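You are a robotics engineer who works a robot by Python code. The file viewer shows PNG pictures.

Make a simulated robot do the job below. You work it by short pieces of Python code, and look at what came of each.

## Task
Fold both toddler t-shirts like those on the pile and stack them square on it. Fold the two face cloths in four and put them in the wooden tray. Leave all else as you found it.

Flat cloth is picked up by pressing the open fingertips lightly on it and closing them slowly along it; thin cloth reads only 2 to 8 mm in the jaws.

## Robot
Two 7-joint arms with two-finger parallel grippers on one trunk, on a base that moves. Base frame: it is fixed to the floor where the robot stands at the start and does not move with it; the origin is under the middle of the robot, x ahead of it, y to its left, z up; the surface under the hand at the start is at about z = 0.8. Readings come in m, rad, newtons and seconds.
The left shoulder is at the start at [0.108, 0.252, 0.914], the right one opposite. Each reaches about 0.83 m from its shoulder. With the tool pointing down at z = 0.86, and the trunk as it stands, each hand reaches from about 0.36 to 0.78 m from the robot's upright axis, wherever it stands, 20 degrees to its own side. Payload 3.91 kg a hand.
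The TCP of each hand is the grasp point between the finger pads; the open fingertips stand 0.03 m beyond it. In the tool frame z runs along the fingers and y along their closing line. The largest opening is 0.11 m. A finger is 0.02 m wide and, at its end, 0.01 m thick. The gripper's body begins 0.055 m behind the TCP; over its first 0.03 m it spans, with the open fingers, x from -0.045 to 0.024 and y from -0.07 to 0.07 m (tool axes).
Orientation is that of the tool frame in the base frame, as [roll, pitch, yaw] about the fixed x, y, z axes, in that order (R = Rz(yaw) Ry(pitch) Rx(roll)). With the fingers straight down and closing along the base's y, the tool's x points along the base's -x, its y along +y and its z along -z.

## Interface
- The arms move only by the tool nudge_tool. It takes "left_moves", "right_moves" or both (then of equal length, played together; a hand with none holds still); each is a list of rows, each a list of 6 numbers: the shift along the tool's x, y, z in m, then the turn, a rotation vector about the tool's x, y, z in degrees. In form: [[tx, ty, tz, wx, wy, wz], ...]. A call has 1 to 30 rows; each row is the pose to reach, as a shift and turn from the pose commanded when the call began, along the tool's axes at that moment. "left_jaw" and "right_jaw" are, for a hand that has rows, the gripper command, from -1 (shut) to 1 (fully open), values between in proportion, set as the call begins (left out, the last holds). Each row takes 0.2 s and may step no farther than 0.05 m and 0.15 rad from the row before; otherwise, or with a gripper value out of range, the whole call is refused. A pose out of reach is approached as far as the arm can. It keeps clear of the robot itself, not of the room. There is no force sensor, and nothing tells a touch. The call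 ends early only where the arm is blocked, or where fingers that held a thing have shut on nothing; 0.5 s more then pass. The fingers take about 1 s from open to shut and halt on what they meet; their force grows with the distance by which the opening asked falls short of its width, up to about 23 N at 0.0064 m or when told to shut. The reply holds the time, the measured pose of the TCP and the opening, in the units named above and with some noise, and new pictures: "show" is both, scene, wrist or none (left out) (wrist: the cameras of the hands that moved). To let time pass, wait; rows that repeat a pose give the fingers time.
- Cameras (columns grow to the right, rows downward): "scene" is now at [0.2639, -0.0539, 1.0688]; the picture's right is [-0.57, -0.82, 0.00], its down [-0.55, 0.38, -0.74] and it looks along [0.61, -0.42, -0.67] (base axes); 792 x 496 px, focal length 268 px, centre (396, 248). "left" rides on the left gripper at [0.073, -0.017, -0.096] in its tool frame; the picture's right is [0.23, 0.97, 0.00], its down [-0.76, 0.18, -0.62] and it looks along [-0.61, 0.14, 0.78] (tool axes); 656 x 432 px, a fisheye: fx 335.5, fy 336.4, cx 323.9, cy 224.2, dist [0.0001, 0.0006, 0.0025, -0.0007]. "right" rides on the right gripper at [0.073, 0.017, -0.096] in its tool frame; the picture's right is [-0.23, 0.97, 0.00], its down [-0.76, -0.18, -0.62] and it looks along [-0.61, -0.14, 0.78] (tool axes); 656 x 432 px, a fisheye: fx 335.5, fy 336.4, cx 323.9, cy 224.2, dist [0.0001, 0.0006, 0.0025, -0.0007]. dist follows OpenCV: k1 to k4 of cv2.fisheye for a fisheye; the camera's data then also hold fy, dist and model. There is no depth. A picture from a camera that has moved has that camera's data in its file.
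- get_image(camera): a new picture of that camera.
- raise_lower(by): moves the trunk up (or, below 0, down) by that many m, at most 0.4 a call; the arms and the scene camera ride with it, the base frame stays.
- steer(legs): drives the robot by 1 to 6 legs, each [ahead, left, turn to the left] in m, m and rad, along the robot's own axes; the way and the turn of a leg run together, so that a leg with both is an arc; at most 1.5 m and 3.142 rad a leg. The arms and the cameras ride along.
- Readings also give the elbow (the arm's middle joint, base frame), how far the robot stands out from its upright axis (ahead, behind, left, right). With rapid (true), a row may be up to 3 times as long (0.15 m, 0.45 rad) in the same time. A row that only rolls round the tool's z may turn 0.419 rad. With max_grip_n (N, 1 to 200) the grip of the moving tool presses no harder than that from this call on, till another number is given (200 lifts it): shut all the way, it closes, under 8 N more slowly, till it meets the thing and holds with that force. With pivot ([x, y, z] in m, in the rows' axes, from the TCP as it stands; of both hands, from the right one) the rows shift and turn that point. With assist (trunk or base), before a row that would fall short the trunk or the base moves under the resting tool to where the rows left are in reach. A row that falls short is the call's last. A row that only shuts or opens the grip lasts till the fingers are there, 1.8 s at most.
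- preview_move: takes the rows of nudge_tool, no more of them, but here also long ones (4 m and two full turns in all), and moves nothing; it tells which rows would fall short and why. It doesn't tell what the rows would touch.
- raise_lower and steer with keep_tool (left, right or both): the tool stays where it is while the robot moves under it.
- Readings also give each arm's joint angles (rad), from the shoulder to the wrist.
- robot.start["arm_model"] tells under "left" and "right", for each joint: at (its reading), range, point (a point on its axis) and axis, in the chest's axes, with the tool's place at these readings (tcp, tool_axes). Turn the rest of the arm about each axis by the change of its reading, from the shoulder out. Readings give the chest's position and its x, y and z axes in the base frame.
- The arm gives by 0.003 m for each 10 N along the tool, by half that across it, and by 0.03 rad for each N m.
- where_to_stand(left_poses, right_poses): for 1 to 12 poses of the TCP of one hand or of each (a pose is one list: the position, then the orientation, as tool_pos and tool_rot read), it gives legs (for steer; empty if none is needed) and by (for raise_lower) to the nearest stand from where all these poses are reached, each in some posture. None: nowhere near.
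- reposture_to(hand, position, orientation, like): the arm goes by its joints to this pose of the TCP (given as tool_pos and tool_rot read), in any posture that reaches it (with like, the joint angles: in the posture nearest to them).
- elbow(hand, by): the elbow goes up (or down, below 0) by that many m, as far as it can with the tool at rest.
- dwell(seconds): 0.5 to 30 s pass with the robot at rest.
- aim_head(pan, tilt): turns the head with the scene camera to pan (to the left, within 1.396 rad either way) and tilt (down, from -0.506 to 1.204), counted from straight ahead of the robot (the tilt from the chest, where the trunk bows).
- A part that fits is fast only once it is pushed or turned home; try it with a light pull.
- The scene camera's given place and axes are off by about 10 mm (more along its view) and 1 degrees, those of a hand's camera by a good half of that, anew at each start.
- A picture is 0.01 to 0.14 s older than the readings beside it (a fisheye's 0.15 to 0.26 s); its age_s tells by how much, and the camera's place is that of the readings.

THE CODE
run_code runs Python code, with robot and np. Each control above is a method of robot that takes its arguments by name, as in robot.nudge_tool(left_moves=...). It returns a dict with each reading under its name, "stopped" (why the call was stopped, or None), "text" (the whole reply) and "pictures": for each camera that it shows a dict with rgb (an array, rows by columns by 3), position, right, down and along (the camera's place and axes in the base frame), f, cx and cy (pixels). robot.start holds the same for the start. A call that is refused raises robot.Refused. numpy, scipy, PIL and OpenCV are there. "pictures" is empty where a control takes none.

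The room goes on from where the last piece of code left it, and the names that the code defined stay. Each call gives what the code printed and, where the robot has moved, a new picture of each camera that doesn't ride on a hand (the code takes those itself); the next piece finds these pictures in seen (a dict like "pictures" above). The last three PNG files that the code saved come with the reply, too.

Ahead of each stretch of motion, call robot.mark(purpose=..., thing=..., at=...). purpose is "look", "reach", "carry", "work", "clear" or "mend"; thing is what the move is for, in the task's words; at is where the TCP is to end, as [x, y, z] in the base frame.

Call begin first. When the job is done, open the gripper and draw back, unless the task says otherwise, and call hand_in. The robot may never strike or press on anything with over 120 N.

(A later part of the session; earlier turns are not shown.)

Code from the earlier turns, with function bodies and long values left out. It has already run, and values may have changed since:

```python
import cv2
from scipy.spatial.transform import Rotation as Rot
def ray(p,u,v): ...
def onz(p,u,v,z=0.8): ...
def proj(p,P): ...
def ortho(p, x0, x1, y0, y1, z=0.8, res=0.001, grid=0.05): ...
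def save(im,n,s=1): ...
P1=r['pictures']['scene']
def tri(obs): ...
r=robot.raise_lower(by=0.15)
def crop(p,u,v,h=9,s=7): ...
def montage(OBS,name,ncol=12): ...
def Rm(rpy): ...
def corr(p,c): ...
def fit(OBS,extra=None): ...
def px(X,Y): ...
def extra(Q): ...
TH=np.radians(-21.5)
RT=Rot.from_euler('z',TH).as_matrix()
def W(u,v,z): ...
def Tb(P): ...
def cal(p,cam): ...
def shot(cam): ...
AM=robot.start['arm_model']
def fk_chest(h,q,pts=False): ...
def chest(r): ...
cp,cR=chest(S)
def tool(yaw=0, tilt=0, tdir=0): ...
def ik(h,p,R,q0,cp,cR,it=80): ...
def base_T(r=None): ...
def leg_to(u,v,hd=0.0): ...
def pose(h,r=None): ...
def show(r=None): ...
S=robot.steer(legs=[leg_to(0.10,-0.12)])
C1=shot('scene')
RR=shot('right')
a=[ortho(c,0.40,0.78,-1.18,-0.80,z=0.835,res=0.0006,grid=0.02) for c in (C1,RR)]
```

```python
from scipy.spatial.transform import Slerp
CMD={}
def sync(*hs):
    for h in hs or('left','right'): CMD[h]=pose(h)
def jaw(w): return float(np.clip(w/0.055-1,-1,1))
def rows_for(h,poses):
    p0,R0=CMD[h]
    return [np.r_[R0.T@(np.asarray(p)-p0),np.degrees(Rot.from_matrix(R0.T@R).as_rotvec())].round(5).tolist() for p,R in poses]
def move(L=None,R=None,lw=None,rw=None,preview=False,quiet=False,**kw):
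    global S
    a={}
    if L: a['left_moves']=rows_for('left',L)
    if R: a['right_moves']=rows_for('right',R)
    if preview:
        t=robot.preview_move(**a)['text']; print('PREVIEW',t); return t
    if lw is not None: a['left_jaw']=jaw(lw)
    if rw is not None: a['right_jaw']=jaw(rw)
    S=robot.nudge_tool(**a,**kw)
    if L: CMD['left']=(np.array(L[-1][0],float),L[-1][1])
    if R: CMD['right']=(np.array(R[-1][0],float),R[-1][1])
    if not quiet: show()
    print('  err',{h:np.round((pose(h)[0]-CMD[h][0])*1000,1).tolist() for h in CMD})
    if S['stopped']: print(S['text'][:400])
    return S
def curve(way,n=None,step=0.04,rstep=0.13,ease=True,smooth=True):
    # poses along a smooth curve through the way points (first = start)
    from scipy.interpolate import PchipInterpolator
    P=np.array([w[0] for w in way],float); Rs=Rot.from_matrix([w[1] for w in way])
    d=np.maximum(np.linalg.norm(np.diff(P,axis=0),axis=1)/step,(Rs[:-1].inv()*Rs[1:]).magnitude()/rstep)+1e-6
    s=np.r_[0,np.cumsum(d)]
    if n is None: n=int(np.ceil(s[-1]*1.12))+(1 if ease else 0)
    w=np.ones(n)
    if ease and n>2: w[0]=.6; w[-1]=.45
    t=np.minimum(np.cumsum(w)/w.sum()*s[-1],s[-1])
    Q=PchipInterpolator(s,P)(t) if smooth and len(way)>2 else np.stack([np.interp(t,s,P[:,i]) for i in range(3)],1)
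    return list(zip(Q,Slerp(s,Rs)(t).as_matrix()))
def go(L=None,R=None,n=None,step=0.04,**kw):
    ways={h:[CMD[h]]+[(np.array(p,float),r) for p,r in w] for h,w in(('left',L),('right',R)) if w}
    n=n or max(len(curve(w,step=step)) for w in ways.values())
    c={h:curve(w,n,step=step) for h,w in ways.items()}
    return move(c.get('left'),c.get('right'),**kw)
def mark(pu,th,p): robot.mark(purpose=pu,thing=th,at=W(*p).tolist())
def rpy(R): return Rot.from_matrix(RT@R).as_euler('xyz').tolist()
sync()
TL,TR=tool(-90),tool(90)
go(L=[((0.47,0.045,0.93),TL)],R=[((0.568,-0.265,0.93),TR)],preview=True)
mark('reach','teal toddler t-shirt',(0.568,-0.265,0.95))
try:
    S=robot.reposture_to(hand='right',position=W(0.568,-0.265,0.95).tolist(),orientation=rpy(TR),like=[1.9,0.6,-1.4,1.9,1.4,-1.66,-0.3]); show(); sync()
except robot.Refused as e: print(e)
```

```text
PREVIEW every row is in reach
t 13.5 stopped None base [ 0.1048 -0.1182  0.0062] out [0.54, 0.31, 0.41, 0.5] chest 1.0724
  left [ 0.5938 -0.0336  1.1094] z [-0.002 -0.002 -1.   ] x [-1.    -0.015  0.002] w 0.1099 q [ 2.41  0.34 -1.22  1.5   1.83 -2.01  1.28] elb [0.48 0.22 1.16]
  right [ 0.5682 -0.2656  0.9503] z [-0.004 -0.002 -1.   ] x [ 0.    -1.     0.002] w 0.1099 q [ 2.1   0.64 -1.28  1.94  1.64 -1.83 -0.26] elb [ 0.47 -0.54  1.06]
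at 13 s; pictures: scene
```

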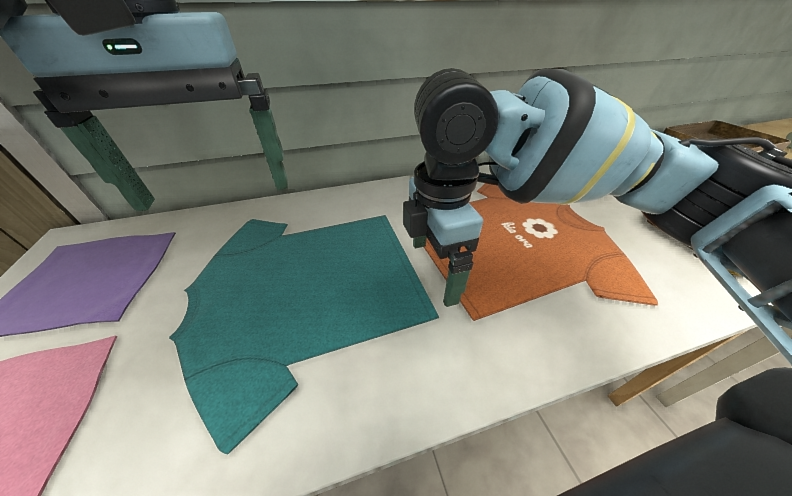

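```python
a=shot('right'); save(a['rgb'],'r_a',2)
mark('reach','teal toddler t-shirt',(0.47,0.047,0.85))
go(L=[((0.48,0.04,0.92),tool(-80)),((0.470,0.047,0.85),TL)],R=[((0.570,-0.264,0.85),TR)],lw=0.04,rw=0.04)
a=shot('left'); b=shot('right'); save(np.hstack([a['rgb'],b['rgb']]),'w',1.2)
save(np.hstack([ortho(a,0.40,0.60,-0.08,0.15,z=0.804,res=0.0004,grid=0.01),ortho(b,0.48,0.68,-0.38,-0.15,z=0.804,res=0.0004,grid=0.01)]),'wo')
```

```text
t 17.3 stopped None base [ 0.1047 -0.1182  0.0062] out [0.53, 0.31, 0.53, 0.5] chest 1.0726
  left [0.4705 0.0467 0.8498] z [-0.001  0.003 -1.   ] x [-0.002  1.     0.003] w 0.0398 q [ 2.05  0.8  -1.57  2.33  1.5  -1.57 -0.04] elb [0.43 0.35 1.04]
  right [ 0.5709 -0.2641  0.8494] z [ 0.004 -0.003 -1.   ] x [-0.002 -1.     0.003] w 0.0398 q [ 1.98  0.66 -1.45  1.96  1.46 -1.64 -0.27] elb [ 0.46 -0.55  1.02]
  err {'left': [0.5, -0.3, -0.2], 'right': [0.9, -0.1, -0.6]}
Traceback (most recent call last):
  File "code15", line 6, in <module>
    save(np.hstack([ortho(a,0.40,0.60,-0.08,0.15,z=0.804,res=0.0004,grid=0.01),ortho(b,0.48,0.68,-0.38,-0.15,z=0.804,res=0.0004,grid=0.01)]),'wo')
         ~~~~~~~~~^^^^^^^^^^^^^^^^^^^^^^^^^^^^^^^^^^^^^^^^^^^^^^^^^^^^^^^^^^^^^^^^^^^^^^^^^^^^^^^^^^^^^^^^^^^^^^^^^^^^^^^^^^^^^^^^^^^^^^^^^^
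ValueError: all the input array dimensions except for the concatenation axis must match exactly, but along dimension 0, the array at index 0 has size 500 and the array at index 1 has size 501
at 17 s; pictures: scene, r_a.png, w.png
```

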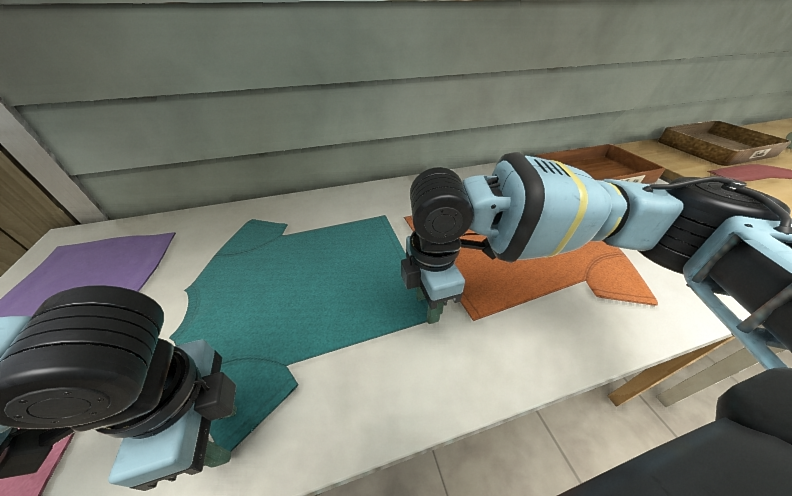

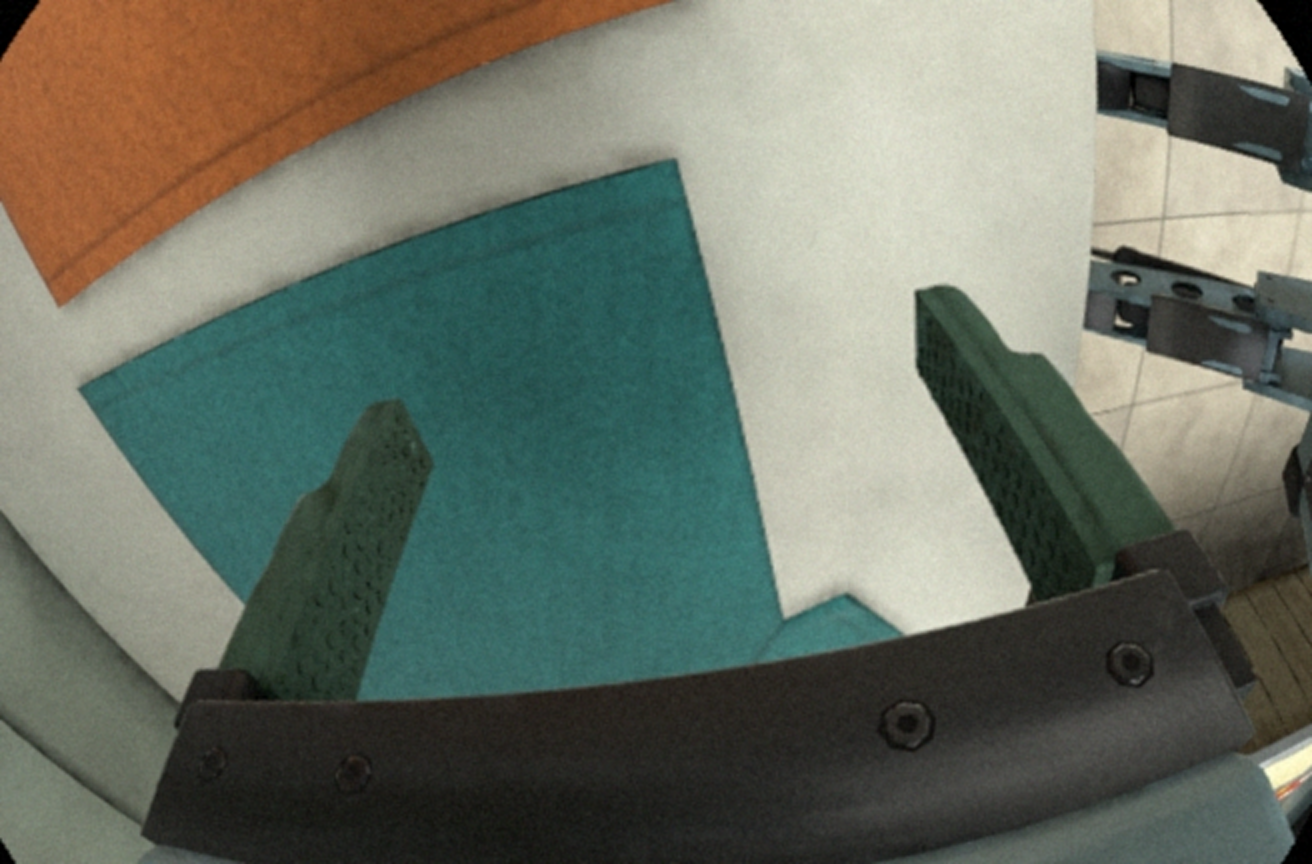

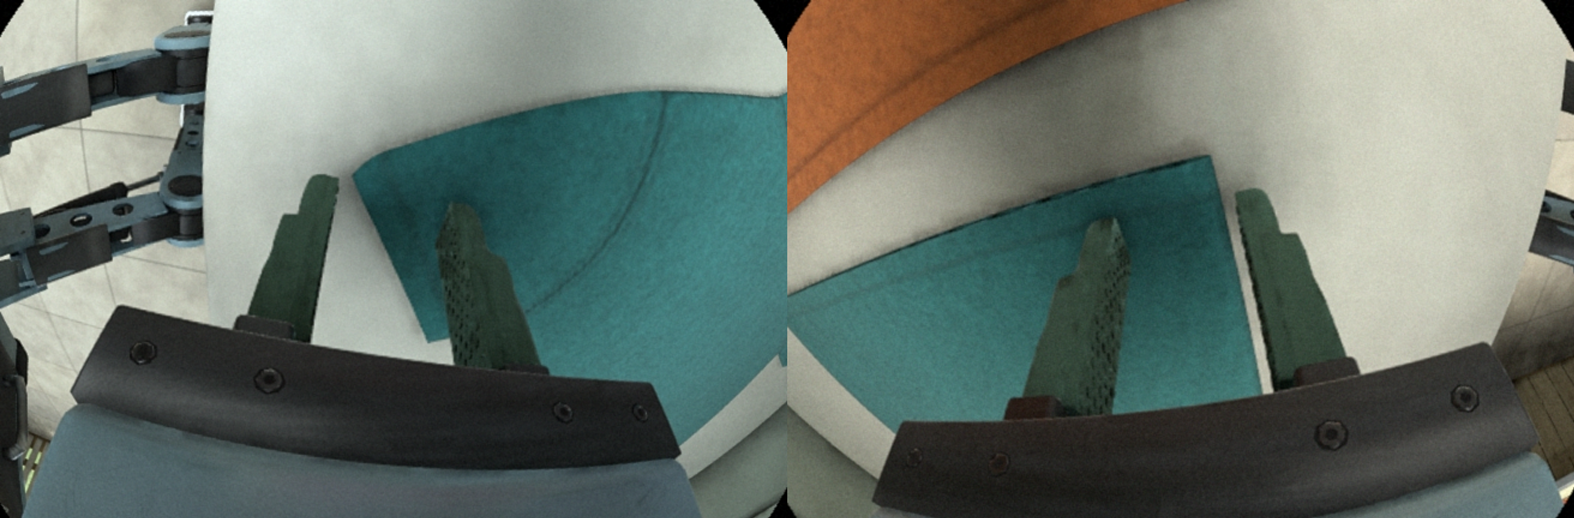

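```python
def hs(*ims):
    H=max(i.shape[0] for i in ims); return np.hstack([np.pad(i,((0,H-i.shape[0]),(0,4),(0,0))) for i in ims])
d1=ray(a,152,36); d2=ray(a,153,158); o=a['position']; print(o,d1,d2)
for half in(0.08,0.1,0.12,0.15):
    print(half,o+d1*(-0.118+half-o[1])/d1[1],o+d2*(-0.118-half-o[1])/d2[1])
def fingers_on(im,h,x1,y1,res,w=None):
    p,R=pose(h); w=w or S[h+'_grip_width']
    for sg in(-1,1):
        pts=[p+R@[sx*.01,sg*yy,.03] for sx,yy in((-1,w/2),(1,w/2),(1,w/2+.01),(-1,w/2+.01))]
        cv2.polylines(im,[np.array([[(y1-q[1])/res,(x1-q[0])/res] for q in pts]).round().astype(np.int32)],True,(255,255,0),1)
    return im
def near(h,z=0.804,r=0.1,res=0.0003,c=None):
    c=c or shot(h); p=pose(h)[0]
    return fingers_on(ortho(c,p[0]-r,p[0]+r,p[1]-r,p[1]+r,z=z,res=res,grid=0.02),h,p[0]+r,p[1]+r,res)
save(hs(near('left',c=a),near('right',c=b)),'wo')
save(a['rgb'][0:330,0:200],'knee',3)
```

```text
[0.4502 0.1199 0.9477] [-0.429  -0.1674 -0.8876] [-0.3723 -0.4927 -0.7865]
0.08 [ 0.0455 -0.038   0.1104] [ 0.21   -0.198   0.4402]
0.1 [ 0.0968 -0.018   0.2164] [ 0.1949 -0.218   0.4083]
0.12 [0.148  0.002  0.3224] [ 0.1798 -0.238   0.3763]
0.15 [0.2249 0.032  0.4815] [ 0.1571 -0.268   0.3284]
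at 17 s; pictures: wo.png, knee.png
```

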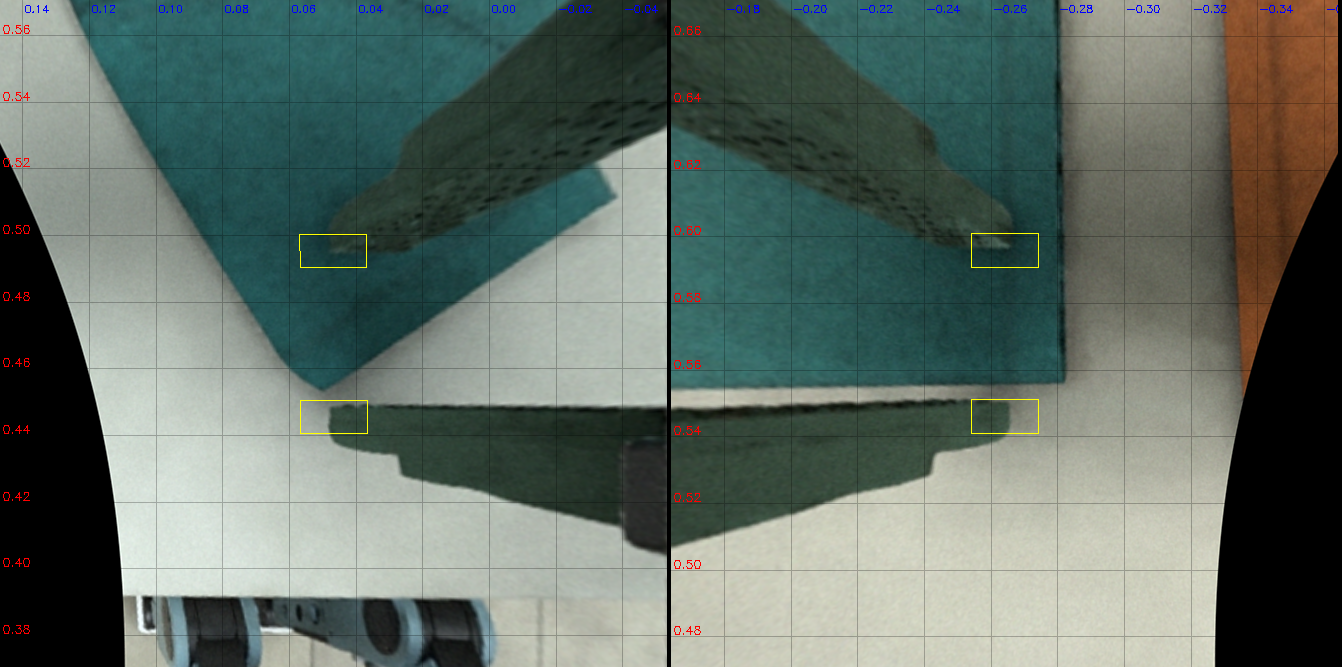

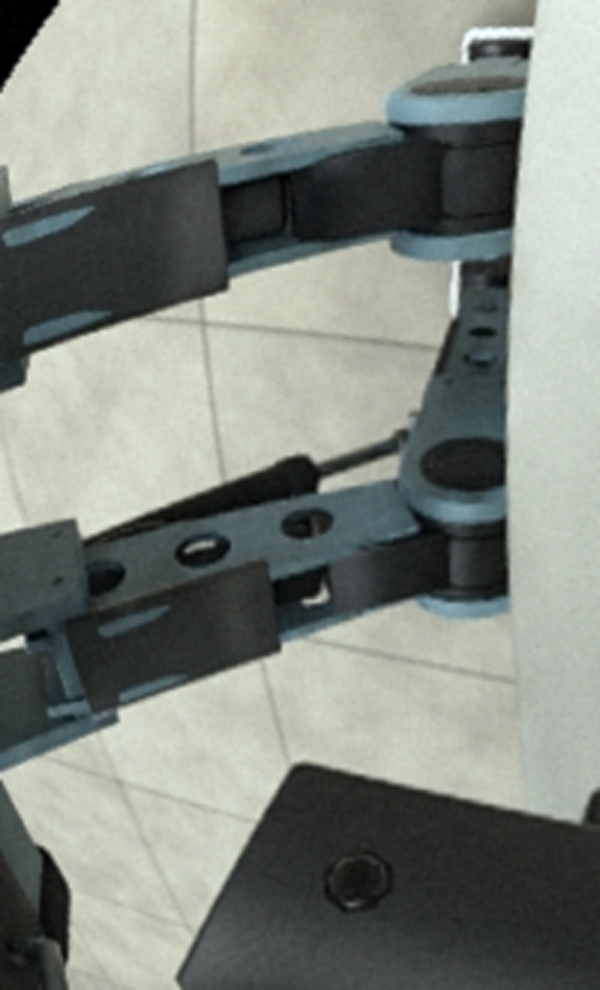

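```python
mark('reach','teal toddler t-shirt',(0.470,0.049,0.829))
go(L=[((0.470,0.049,0.829),TL)],R=[((0.570,-0.265,0.829),TR)],n=4)
a=shot('left'); b=shot('right'); save(hs(a['rgb'],b['rgb']),'w',1.2)
```

```text
t 18.4 stopped None base [ 0.1047 -0.1182  0.0062] out [0.53, 0.31, 0.54, 0.5] chest 1.0725
  left [0.47   0.0488 0.83  ] z [ 0.004  0.002 -1.   ] x [-0.003  1.     0.002] w 0.0398 q [ 2.01  0.81 -1.59  2.33  1.43 -1.55 -0.05] elb [0.43 0.35 1.03]
  right [ 0.5708 -0.2641  0.8336] z [ 0.013  0.002 -1.   ] x [ 0.001 -1.    -0.002] w 0.0396 q [ 1.94  0.67 -1.46  1.96  1.42 -1.61 -0.28] elb [ 0.46 -0.55  1.01]
  err {'left': [0.0, -0.2, 1.0], 'right': [0.8, 0.9, 4.6]}
at 18 s; pictures: scene, w.png
```

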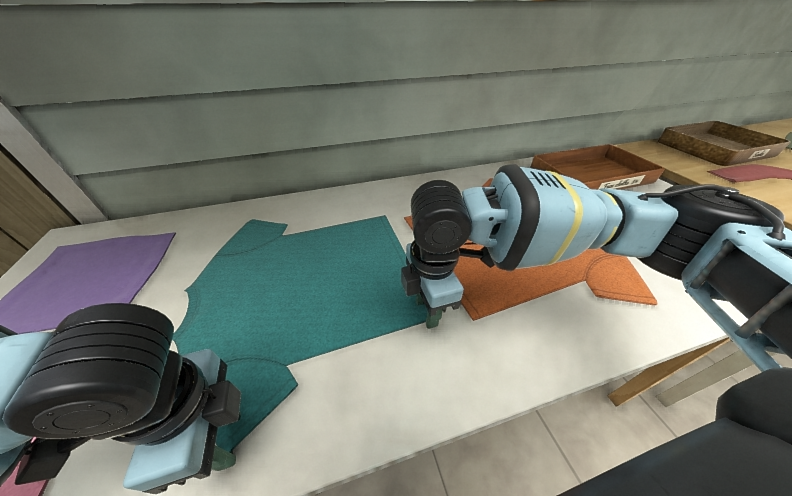

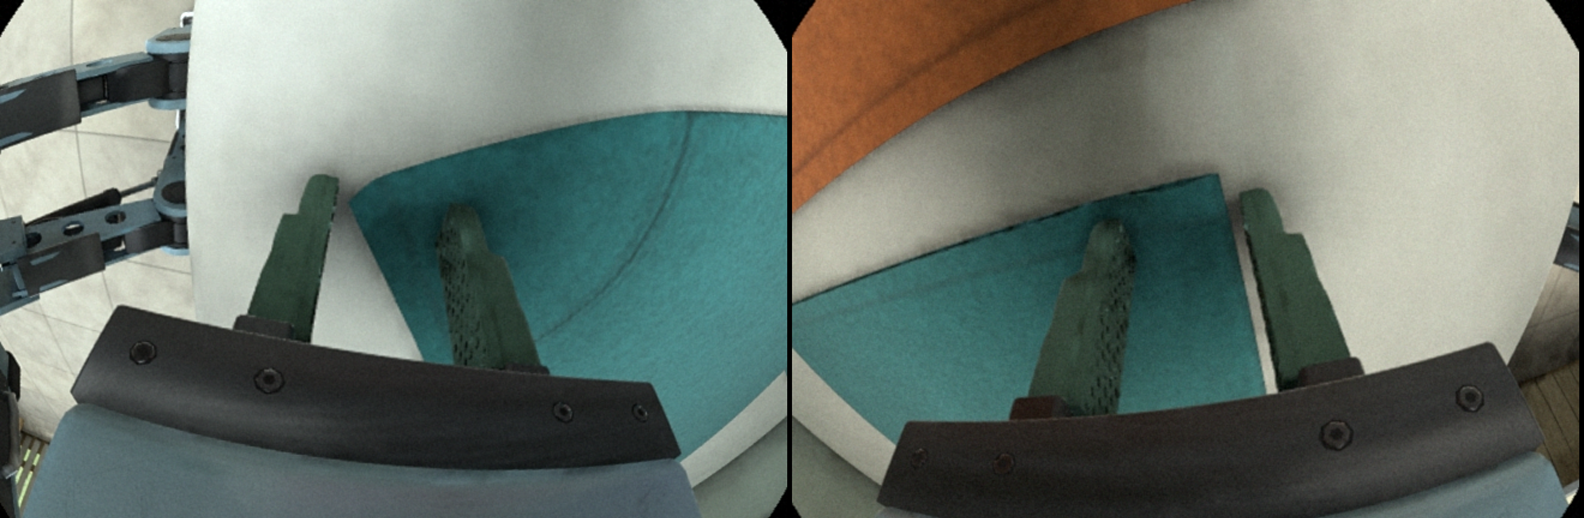

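```python
mark('reach','teal toddler t-shirt',(0.470,0.049,0.829))
pl=((0.470,0.049,0.828),TL); pr=((0.570,-0.265,0.8315),TR)
move(L=[pl]*5,R=[pr]*5,lw=0,rw=0,max_grip_n=7)
a=shot('left'); b=shot('right'); save(hs(a['rgb'],b['rgb']),'w',1.2)
save(hs(a['rgb'][100:320,220:440],b['rgb'][100:320,220:440]),'wz',3.4)
```

```text
t 20.2 stopped None base [ 0.1047 -0.1182  0.0062] out [0.53, 0.31, 0.54, 0.5] chest 1.0723
  left [0.471  0.0491 0.83  ] z [ 0.004 -0.005 -1.   ] x [-0.001  1.    -0.005] w 0.0184 q [ 2.01  0.81 -1.59  2.33  1.43 -1.54 -0.05] elb [0.42 0.36 1.03]
  right [ 0.5718 -0.2643  0.8339] z [ 0.013  0.002 -1.   ] x [-0.002 -1.    -0.002] w 0.0214 q [ 1.94  0.67 -1.46  1.96  1.42 -1.62 -0.28] elb [ 0.46 -0.55  1.01]
  err {'left': [1.0, 0.1, 2.0], 'right': [1.8, 0.7, 2.4]}
at 21 s; pictures: scene, w.png, wz.png
```

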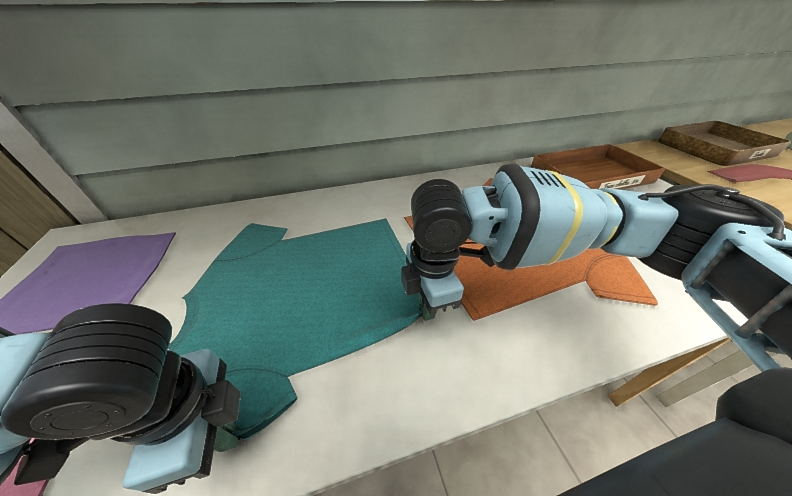

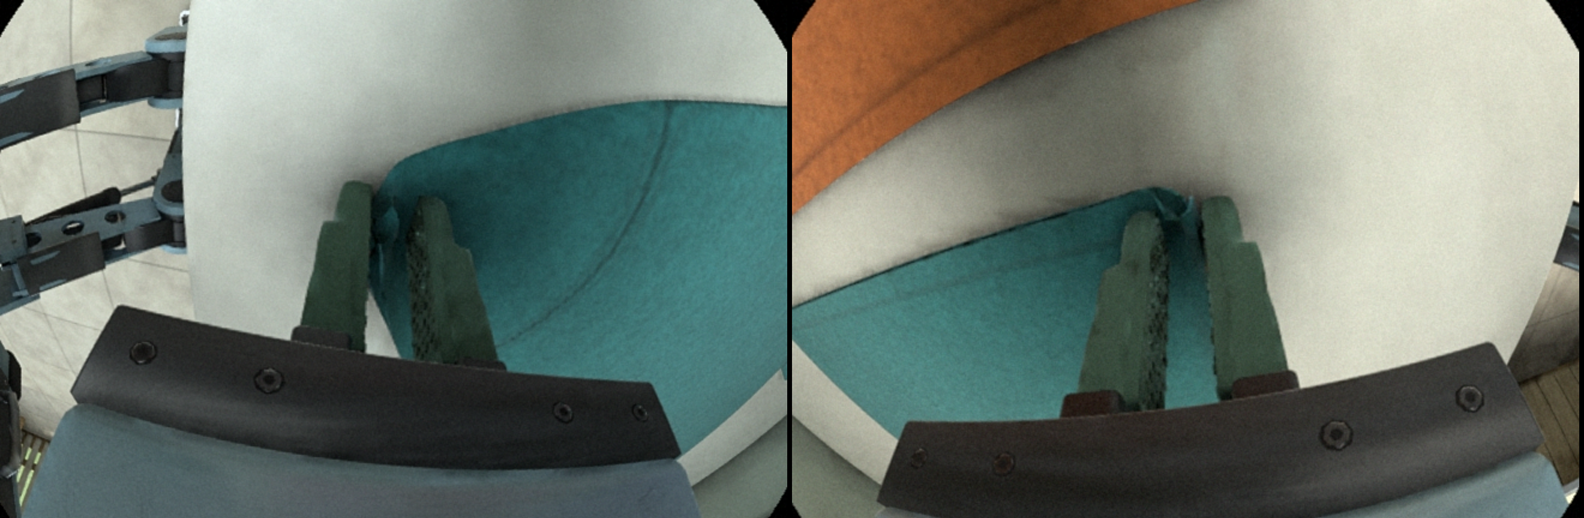

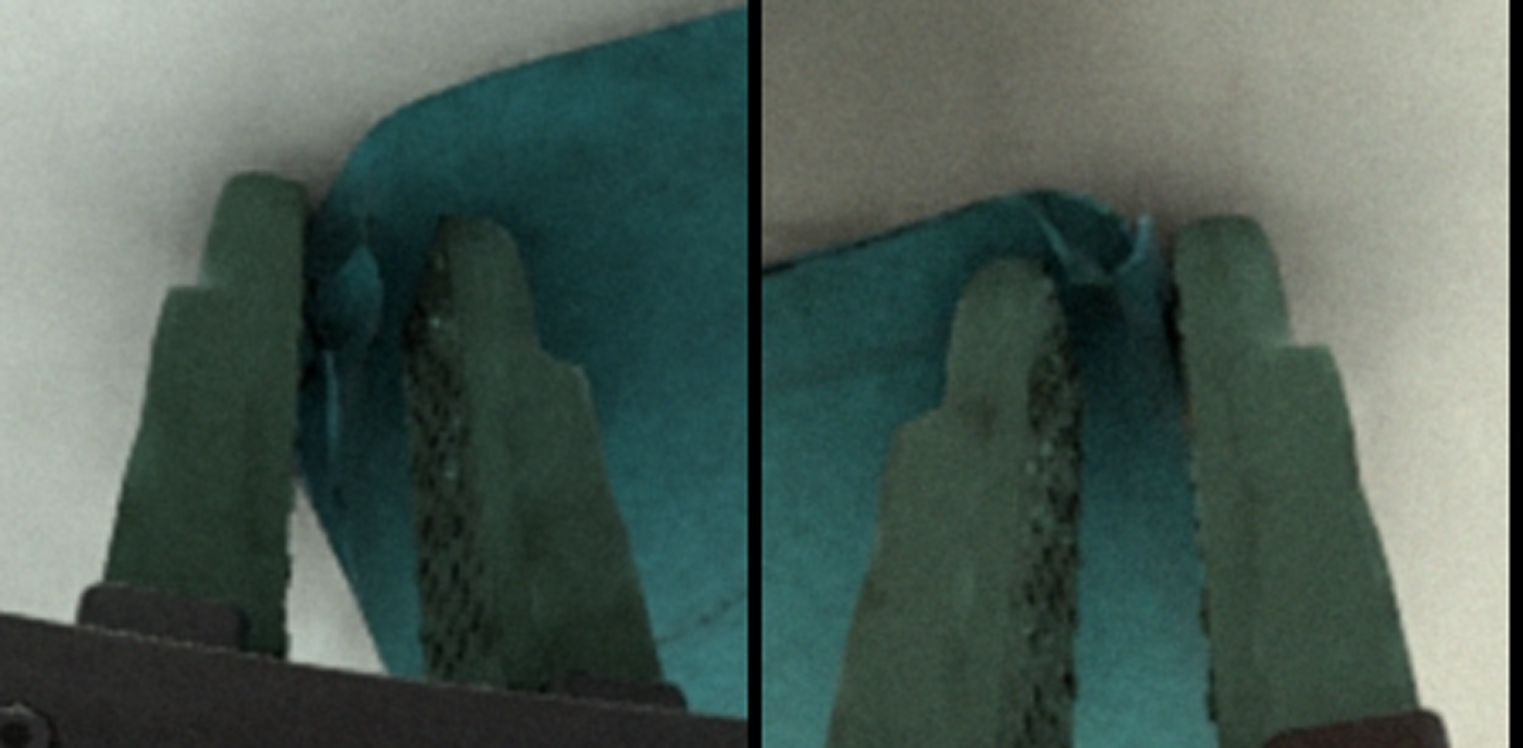

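```python
move(L=[pl]*2,R=[pr]*2,lw=0,rw=0,max_grip_n=200)
a=shot('left'); b=shot('right')
save(hs(a['rgb'][100:320,220:440],b['rgb'][100:320,220:440]),'wz',3.4)
C=shot('scene'); save(ortho(C,0.38,1.05,-0.4,0.3,z=0.804),'oc')
```

```text
t 21.9 stopped None base [ 0.1048 -0.1182  0.0062] out [0.53, 0.31, 0.54, 0.5] chest 1.0735
  left [0.4706 0.0492 0.8301] z [ 0.002 -0.004 -1.   ] x [ 0.004  1.    -0.004] w 0.0025 q [ 2.01  0.81 -1.59  2.33  1.43 -1.55 -0.06] elb [0.42 0.36 1.03]
  right [ 0.5708 -0.2645  0.8341] z [ 0.013  0.004 -1.   ] x [-0.002 -1.    -0.004] w 0.0039 q [ 1.96  0.67 -1.48  1.96  1.43 -1.6  -0.28] elb [ 0.46 -0.55  1.02]
  err {'left': [0.6, 0.2, 2.1], 'right': [0.8, 0.5, 2.6]}
at 22 s; pictures: scene, wz.png, oc.png
```

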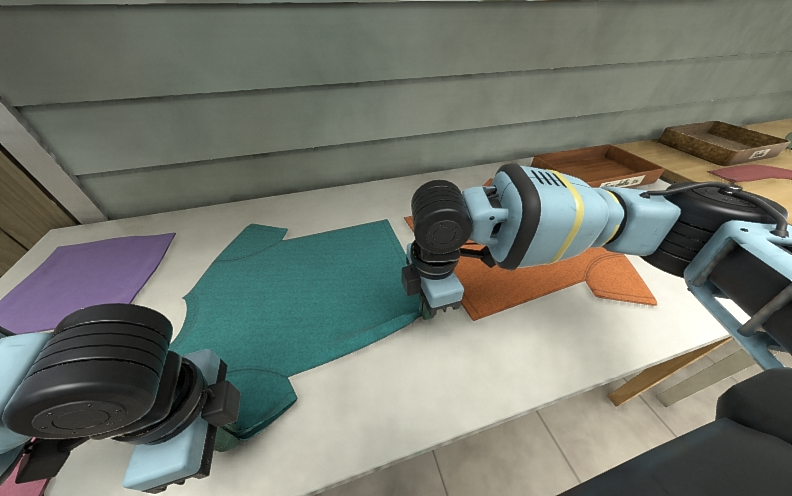

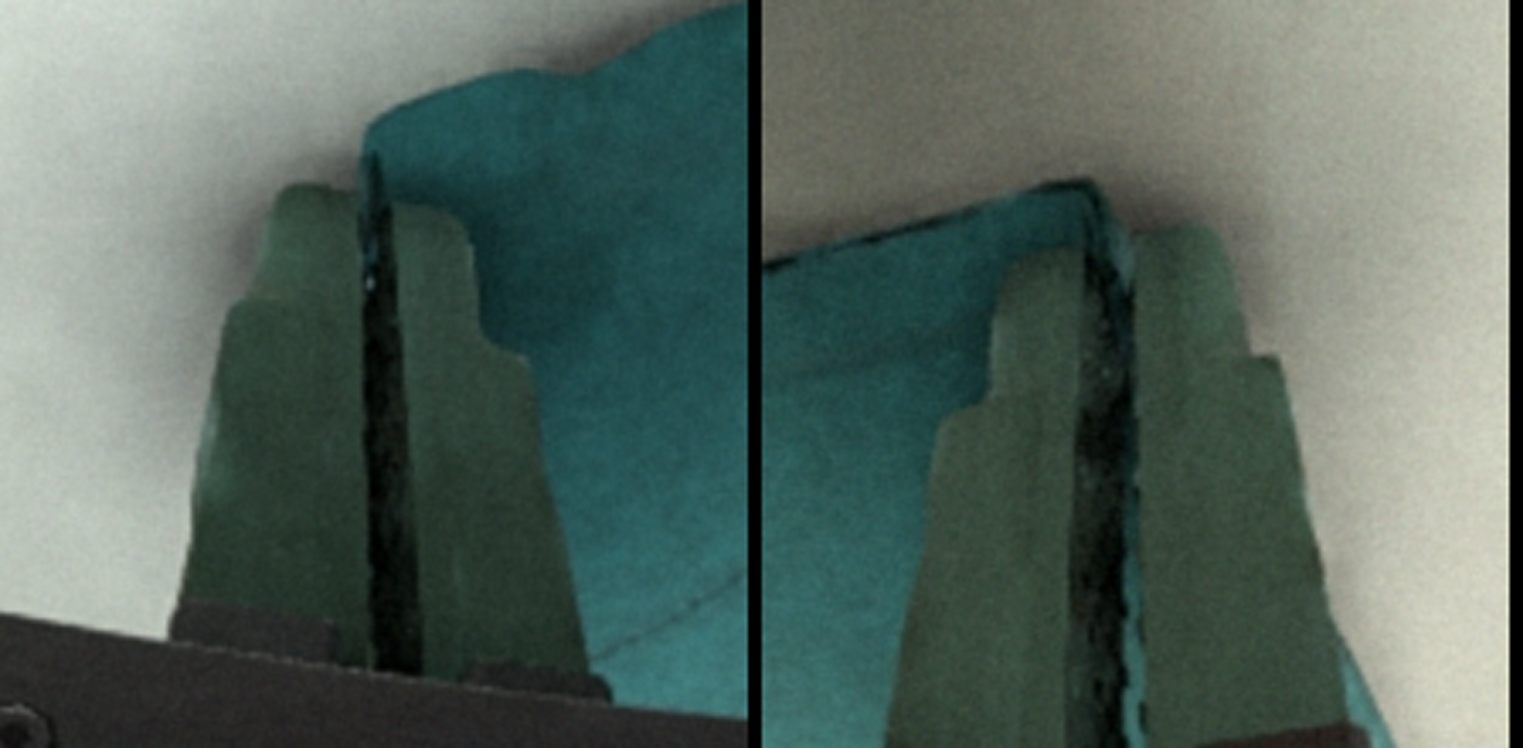

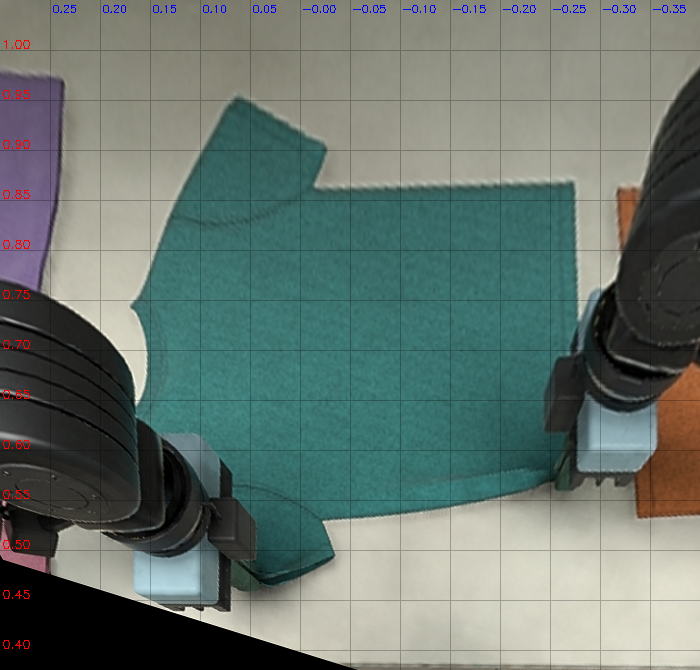

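```python
def tip(u,v,z,R): return (np.array([u,v,z])-0.03*R[:,2],R)
def tippos(h): p,R=CMD[h]; return p+0.03*R[:,2]
def arc(p0,p1,hgt,Rf,ts):
    p0=np.array(p0,float);p1=np.array(p1,float); out=[]
    for t in ts:
        k=(1-np.cos(np.pi*t))/2; p=p0+(p1-p0)*k; p[2]+=hgt*np.sin(np.pi*t)
        out.append(tip(*p,Rf(t)))
    return out
ts=np.linspace(0,1,15)[1:]
AL=arc((0.471,0.049,0.800),(0.732,0.054,0.816),0.105,lambda t:tool(-90,28*t**1.3,180),ts)
AR=arc((0.571,-0.265,0.804),(0.650,-0.264,0.820),0.034,lambda t:tool(90,35*t**1.3,180),ts)
move(L=AL,R=AR,preview=True)
mark('work','teal toddler t-shirt',AL[-1][0])
move(L=AL[:9],R=AR[:9])
a=shot('left'); b=shot('right'); save(hs(a['rgb'],b['rgb']),'w',1.2)
C=shot('scene'); save(C['rgb'][150:480,100:540],'sz',3)
```

```text
PREVIEW left hand would fall short: row 13, 14 (row 13: the arm is stretched; short by 0.012 m and 0.017 rad; the last pose is in reach with the trunk moved by -0.15 m; with assist the robot looks for a place from which the rows are in reach)
t 24.2 stopped None base [ 0.1048 -0.1182  0.0082] out [0.68, 0.31, 0.44, 0.44] chest 1.0722
  left [0.6669 0.0527 0.9354] z [-0.269 -0.003 -0.963] x [ 0.004  1.    -0.004] w 0.0025 q [ 2.24  0.46 -1.57  1.27  1.85 -1.83 -0.73] elb [0.49 0.25 1.09]
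  right [ 0.6384 -0.2639  0.8746] z [-0.33   0.001 -0.944] x [ 0.002 -1.    -0.002] w 0.0039 q [ 2.05  0.46 -1.47  1.38  1.76 -1.82 -0.61] elb [ 0.49 -0.49  1.04]
  err {'left': [0.6, 0.1, 0.5], 'right': [0.7, 0.4, 0.3]}
at 25 s; pictures: scene, w.png, sz.png
```

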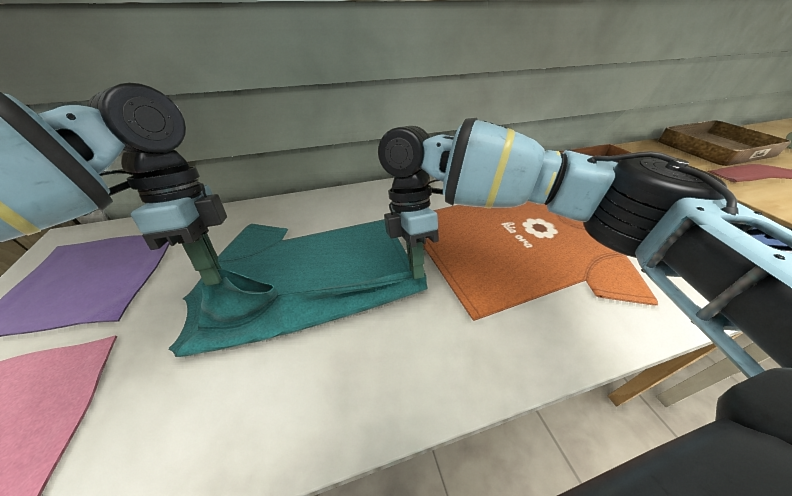

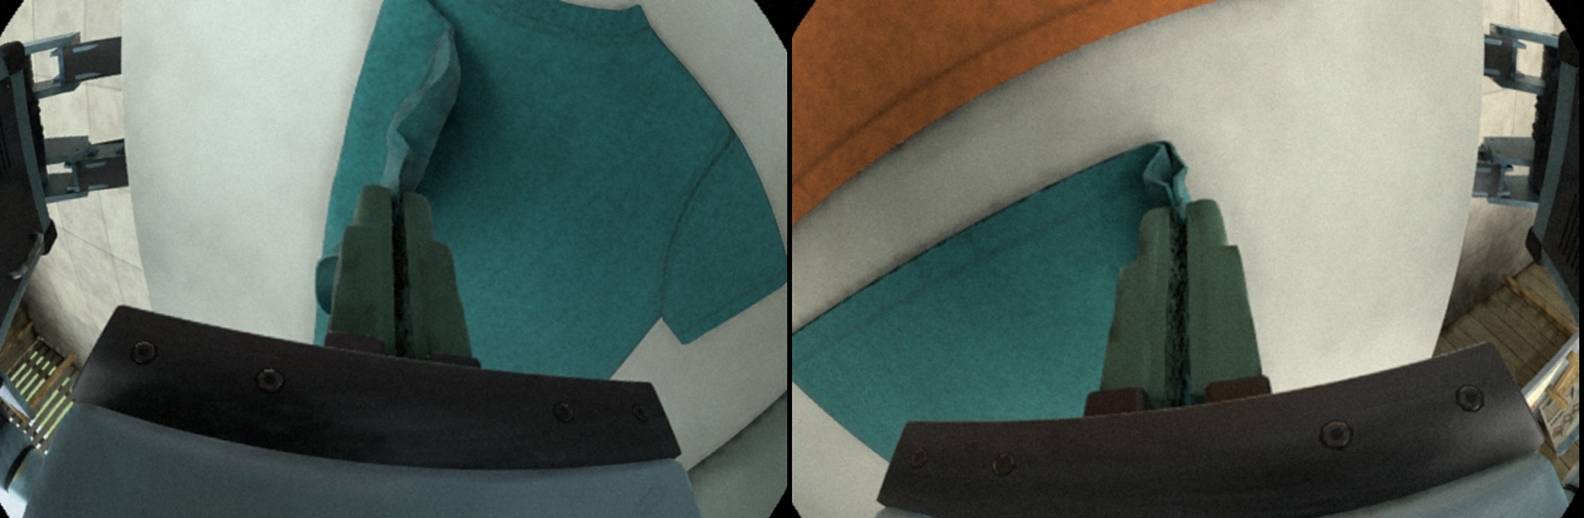

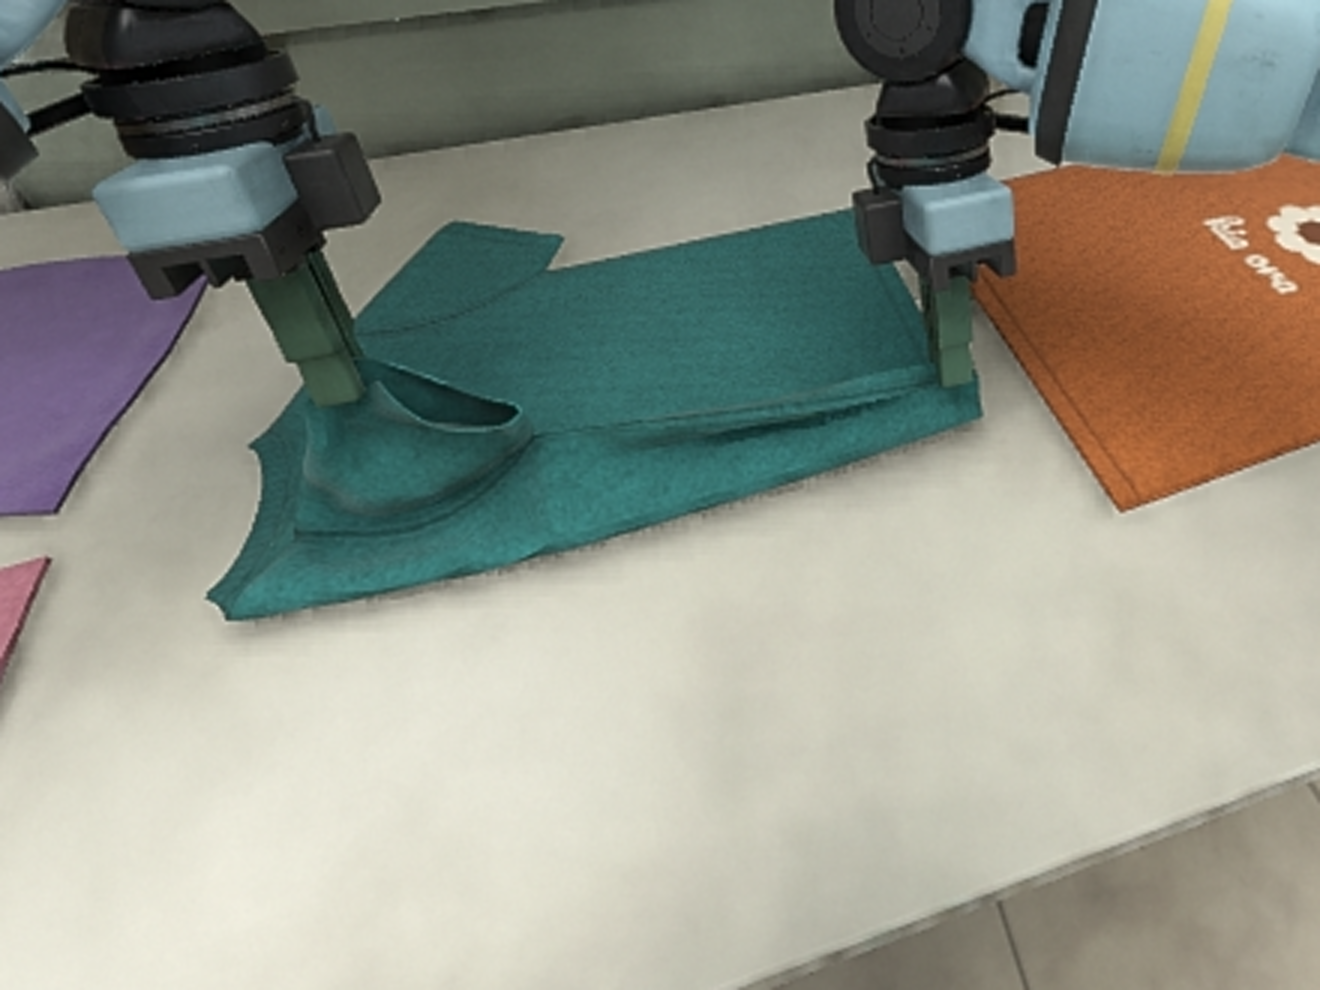

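```python
AL2=arc((0.471,0.049,0.800),(0.732,0.054,0.816),0.105,lambda t:tool(-90,15.8+4*(t-0.64)/0.36,180),ts[9:])
move(L=AL2,R=AR[9:])
a=shot('left'); b=shot('right'); save(hs(a['rgb'],b['rgb']),'w',1.2)
C=shot('scene'); save(C['rgb'][150:480,100:540],'sz',3)
save(ortho(C,0.5,1.0,-0.35,0.25,z=0.806,res=0.0005,grid=0.02),'oc')
```

```text
t 26.9 stopped None base [ 0.1048 -0.1182  0.0062] out [0.77, 0.31, 0.32, 0.37] chest 1.0726
  left [0.7429 0.0539 0.8441] z [-0.341  0.002 -0.94 ] x [-0.     1.     0.002] w 0.0025 q [ 2.09  0.08 -1.64  0.45  1.74 -1.82 -1.2 ] elb [0.51 0.13 1.04]
  right [ 0.6673 -0.2639  0.8442] z [-0.571  0.001 -0.821] x [-0.002 -1.    -0.   ] w 0.0039 q [ 2.06  0.23 -1.64  0.84  1.93 -1.95 -0.9 ] elb [ 0.51 -0.42  1.03]
  err {'left': [0.8, -0.1, -0.1], 'right': [0.0, 0.1, -0.4]}
at 27 s; pictures: scene, w.png, sz.png, oc.png
```

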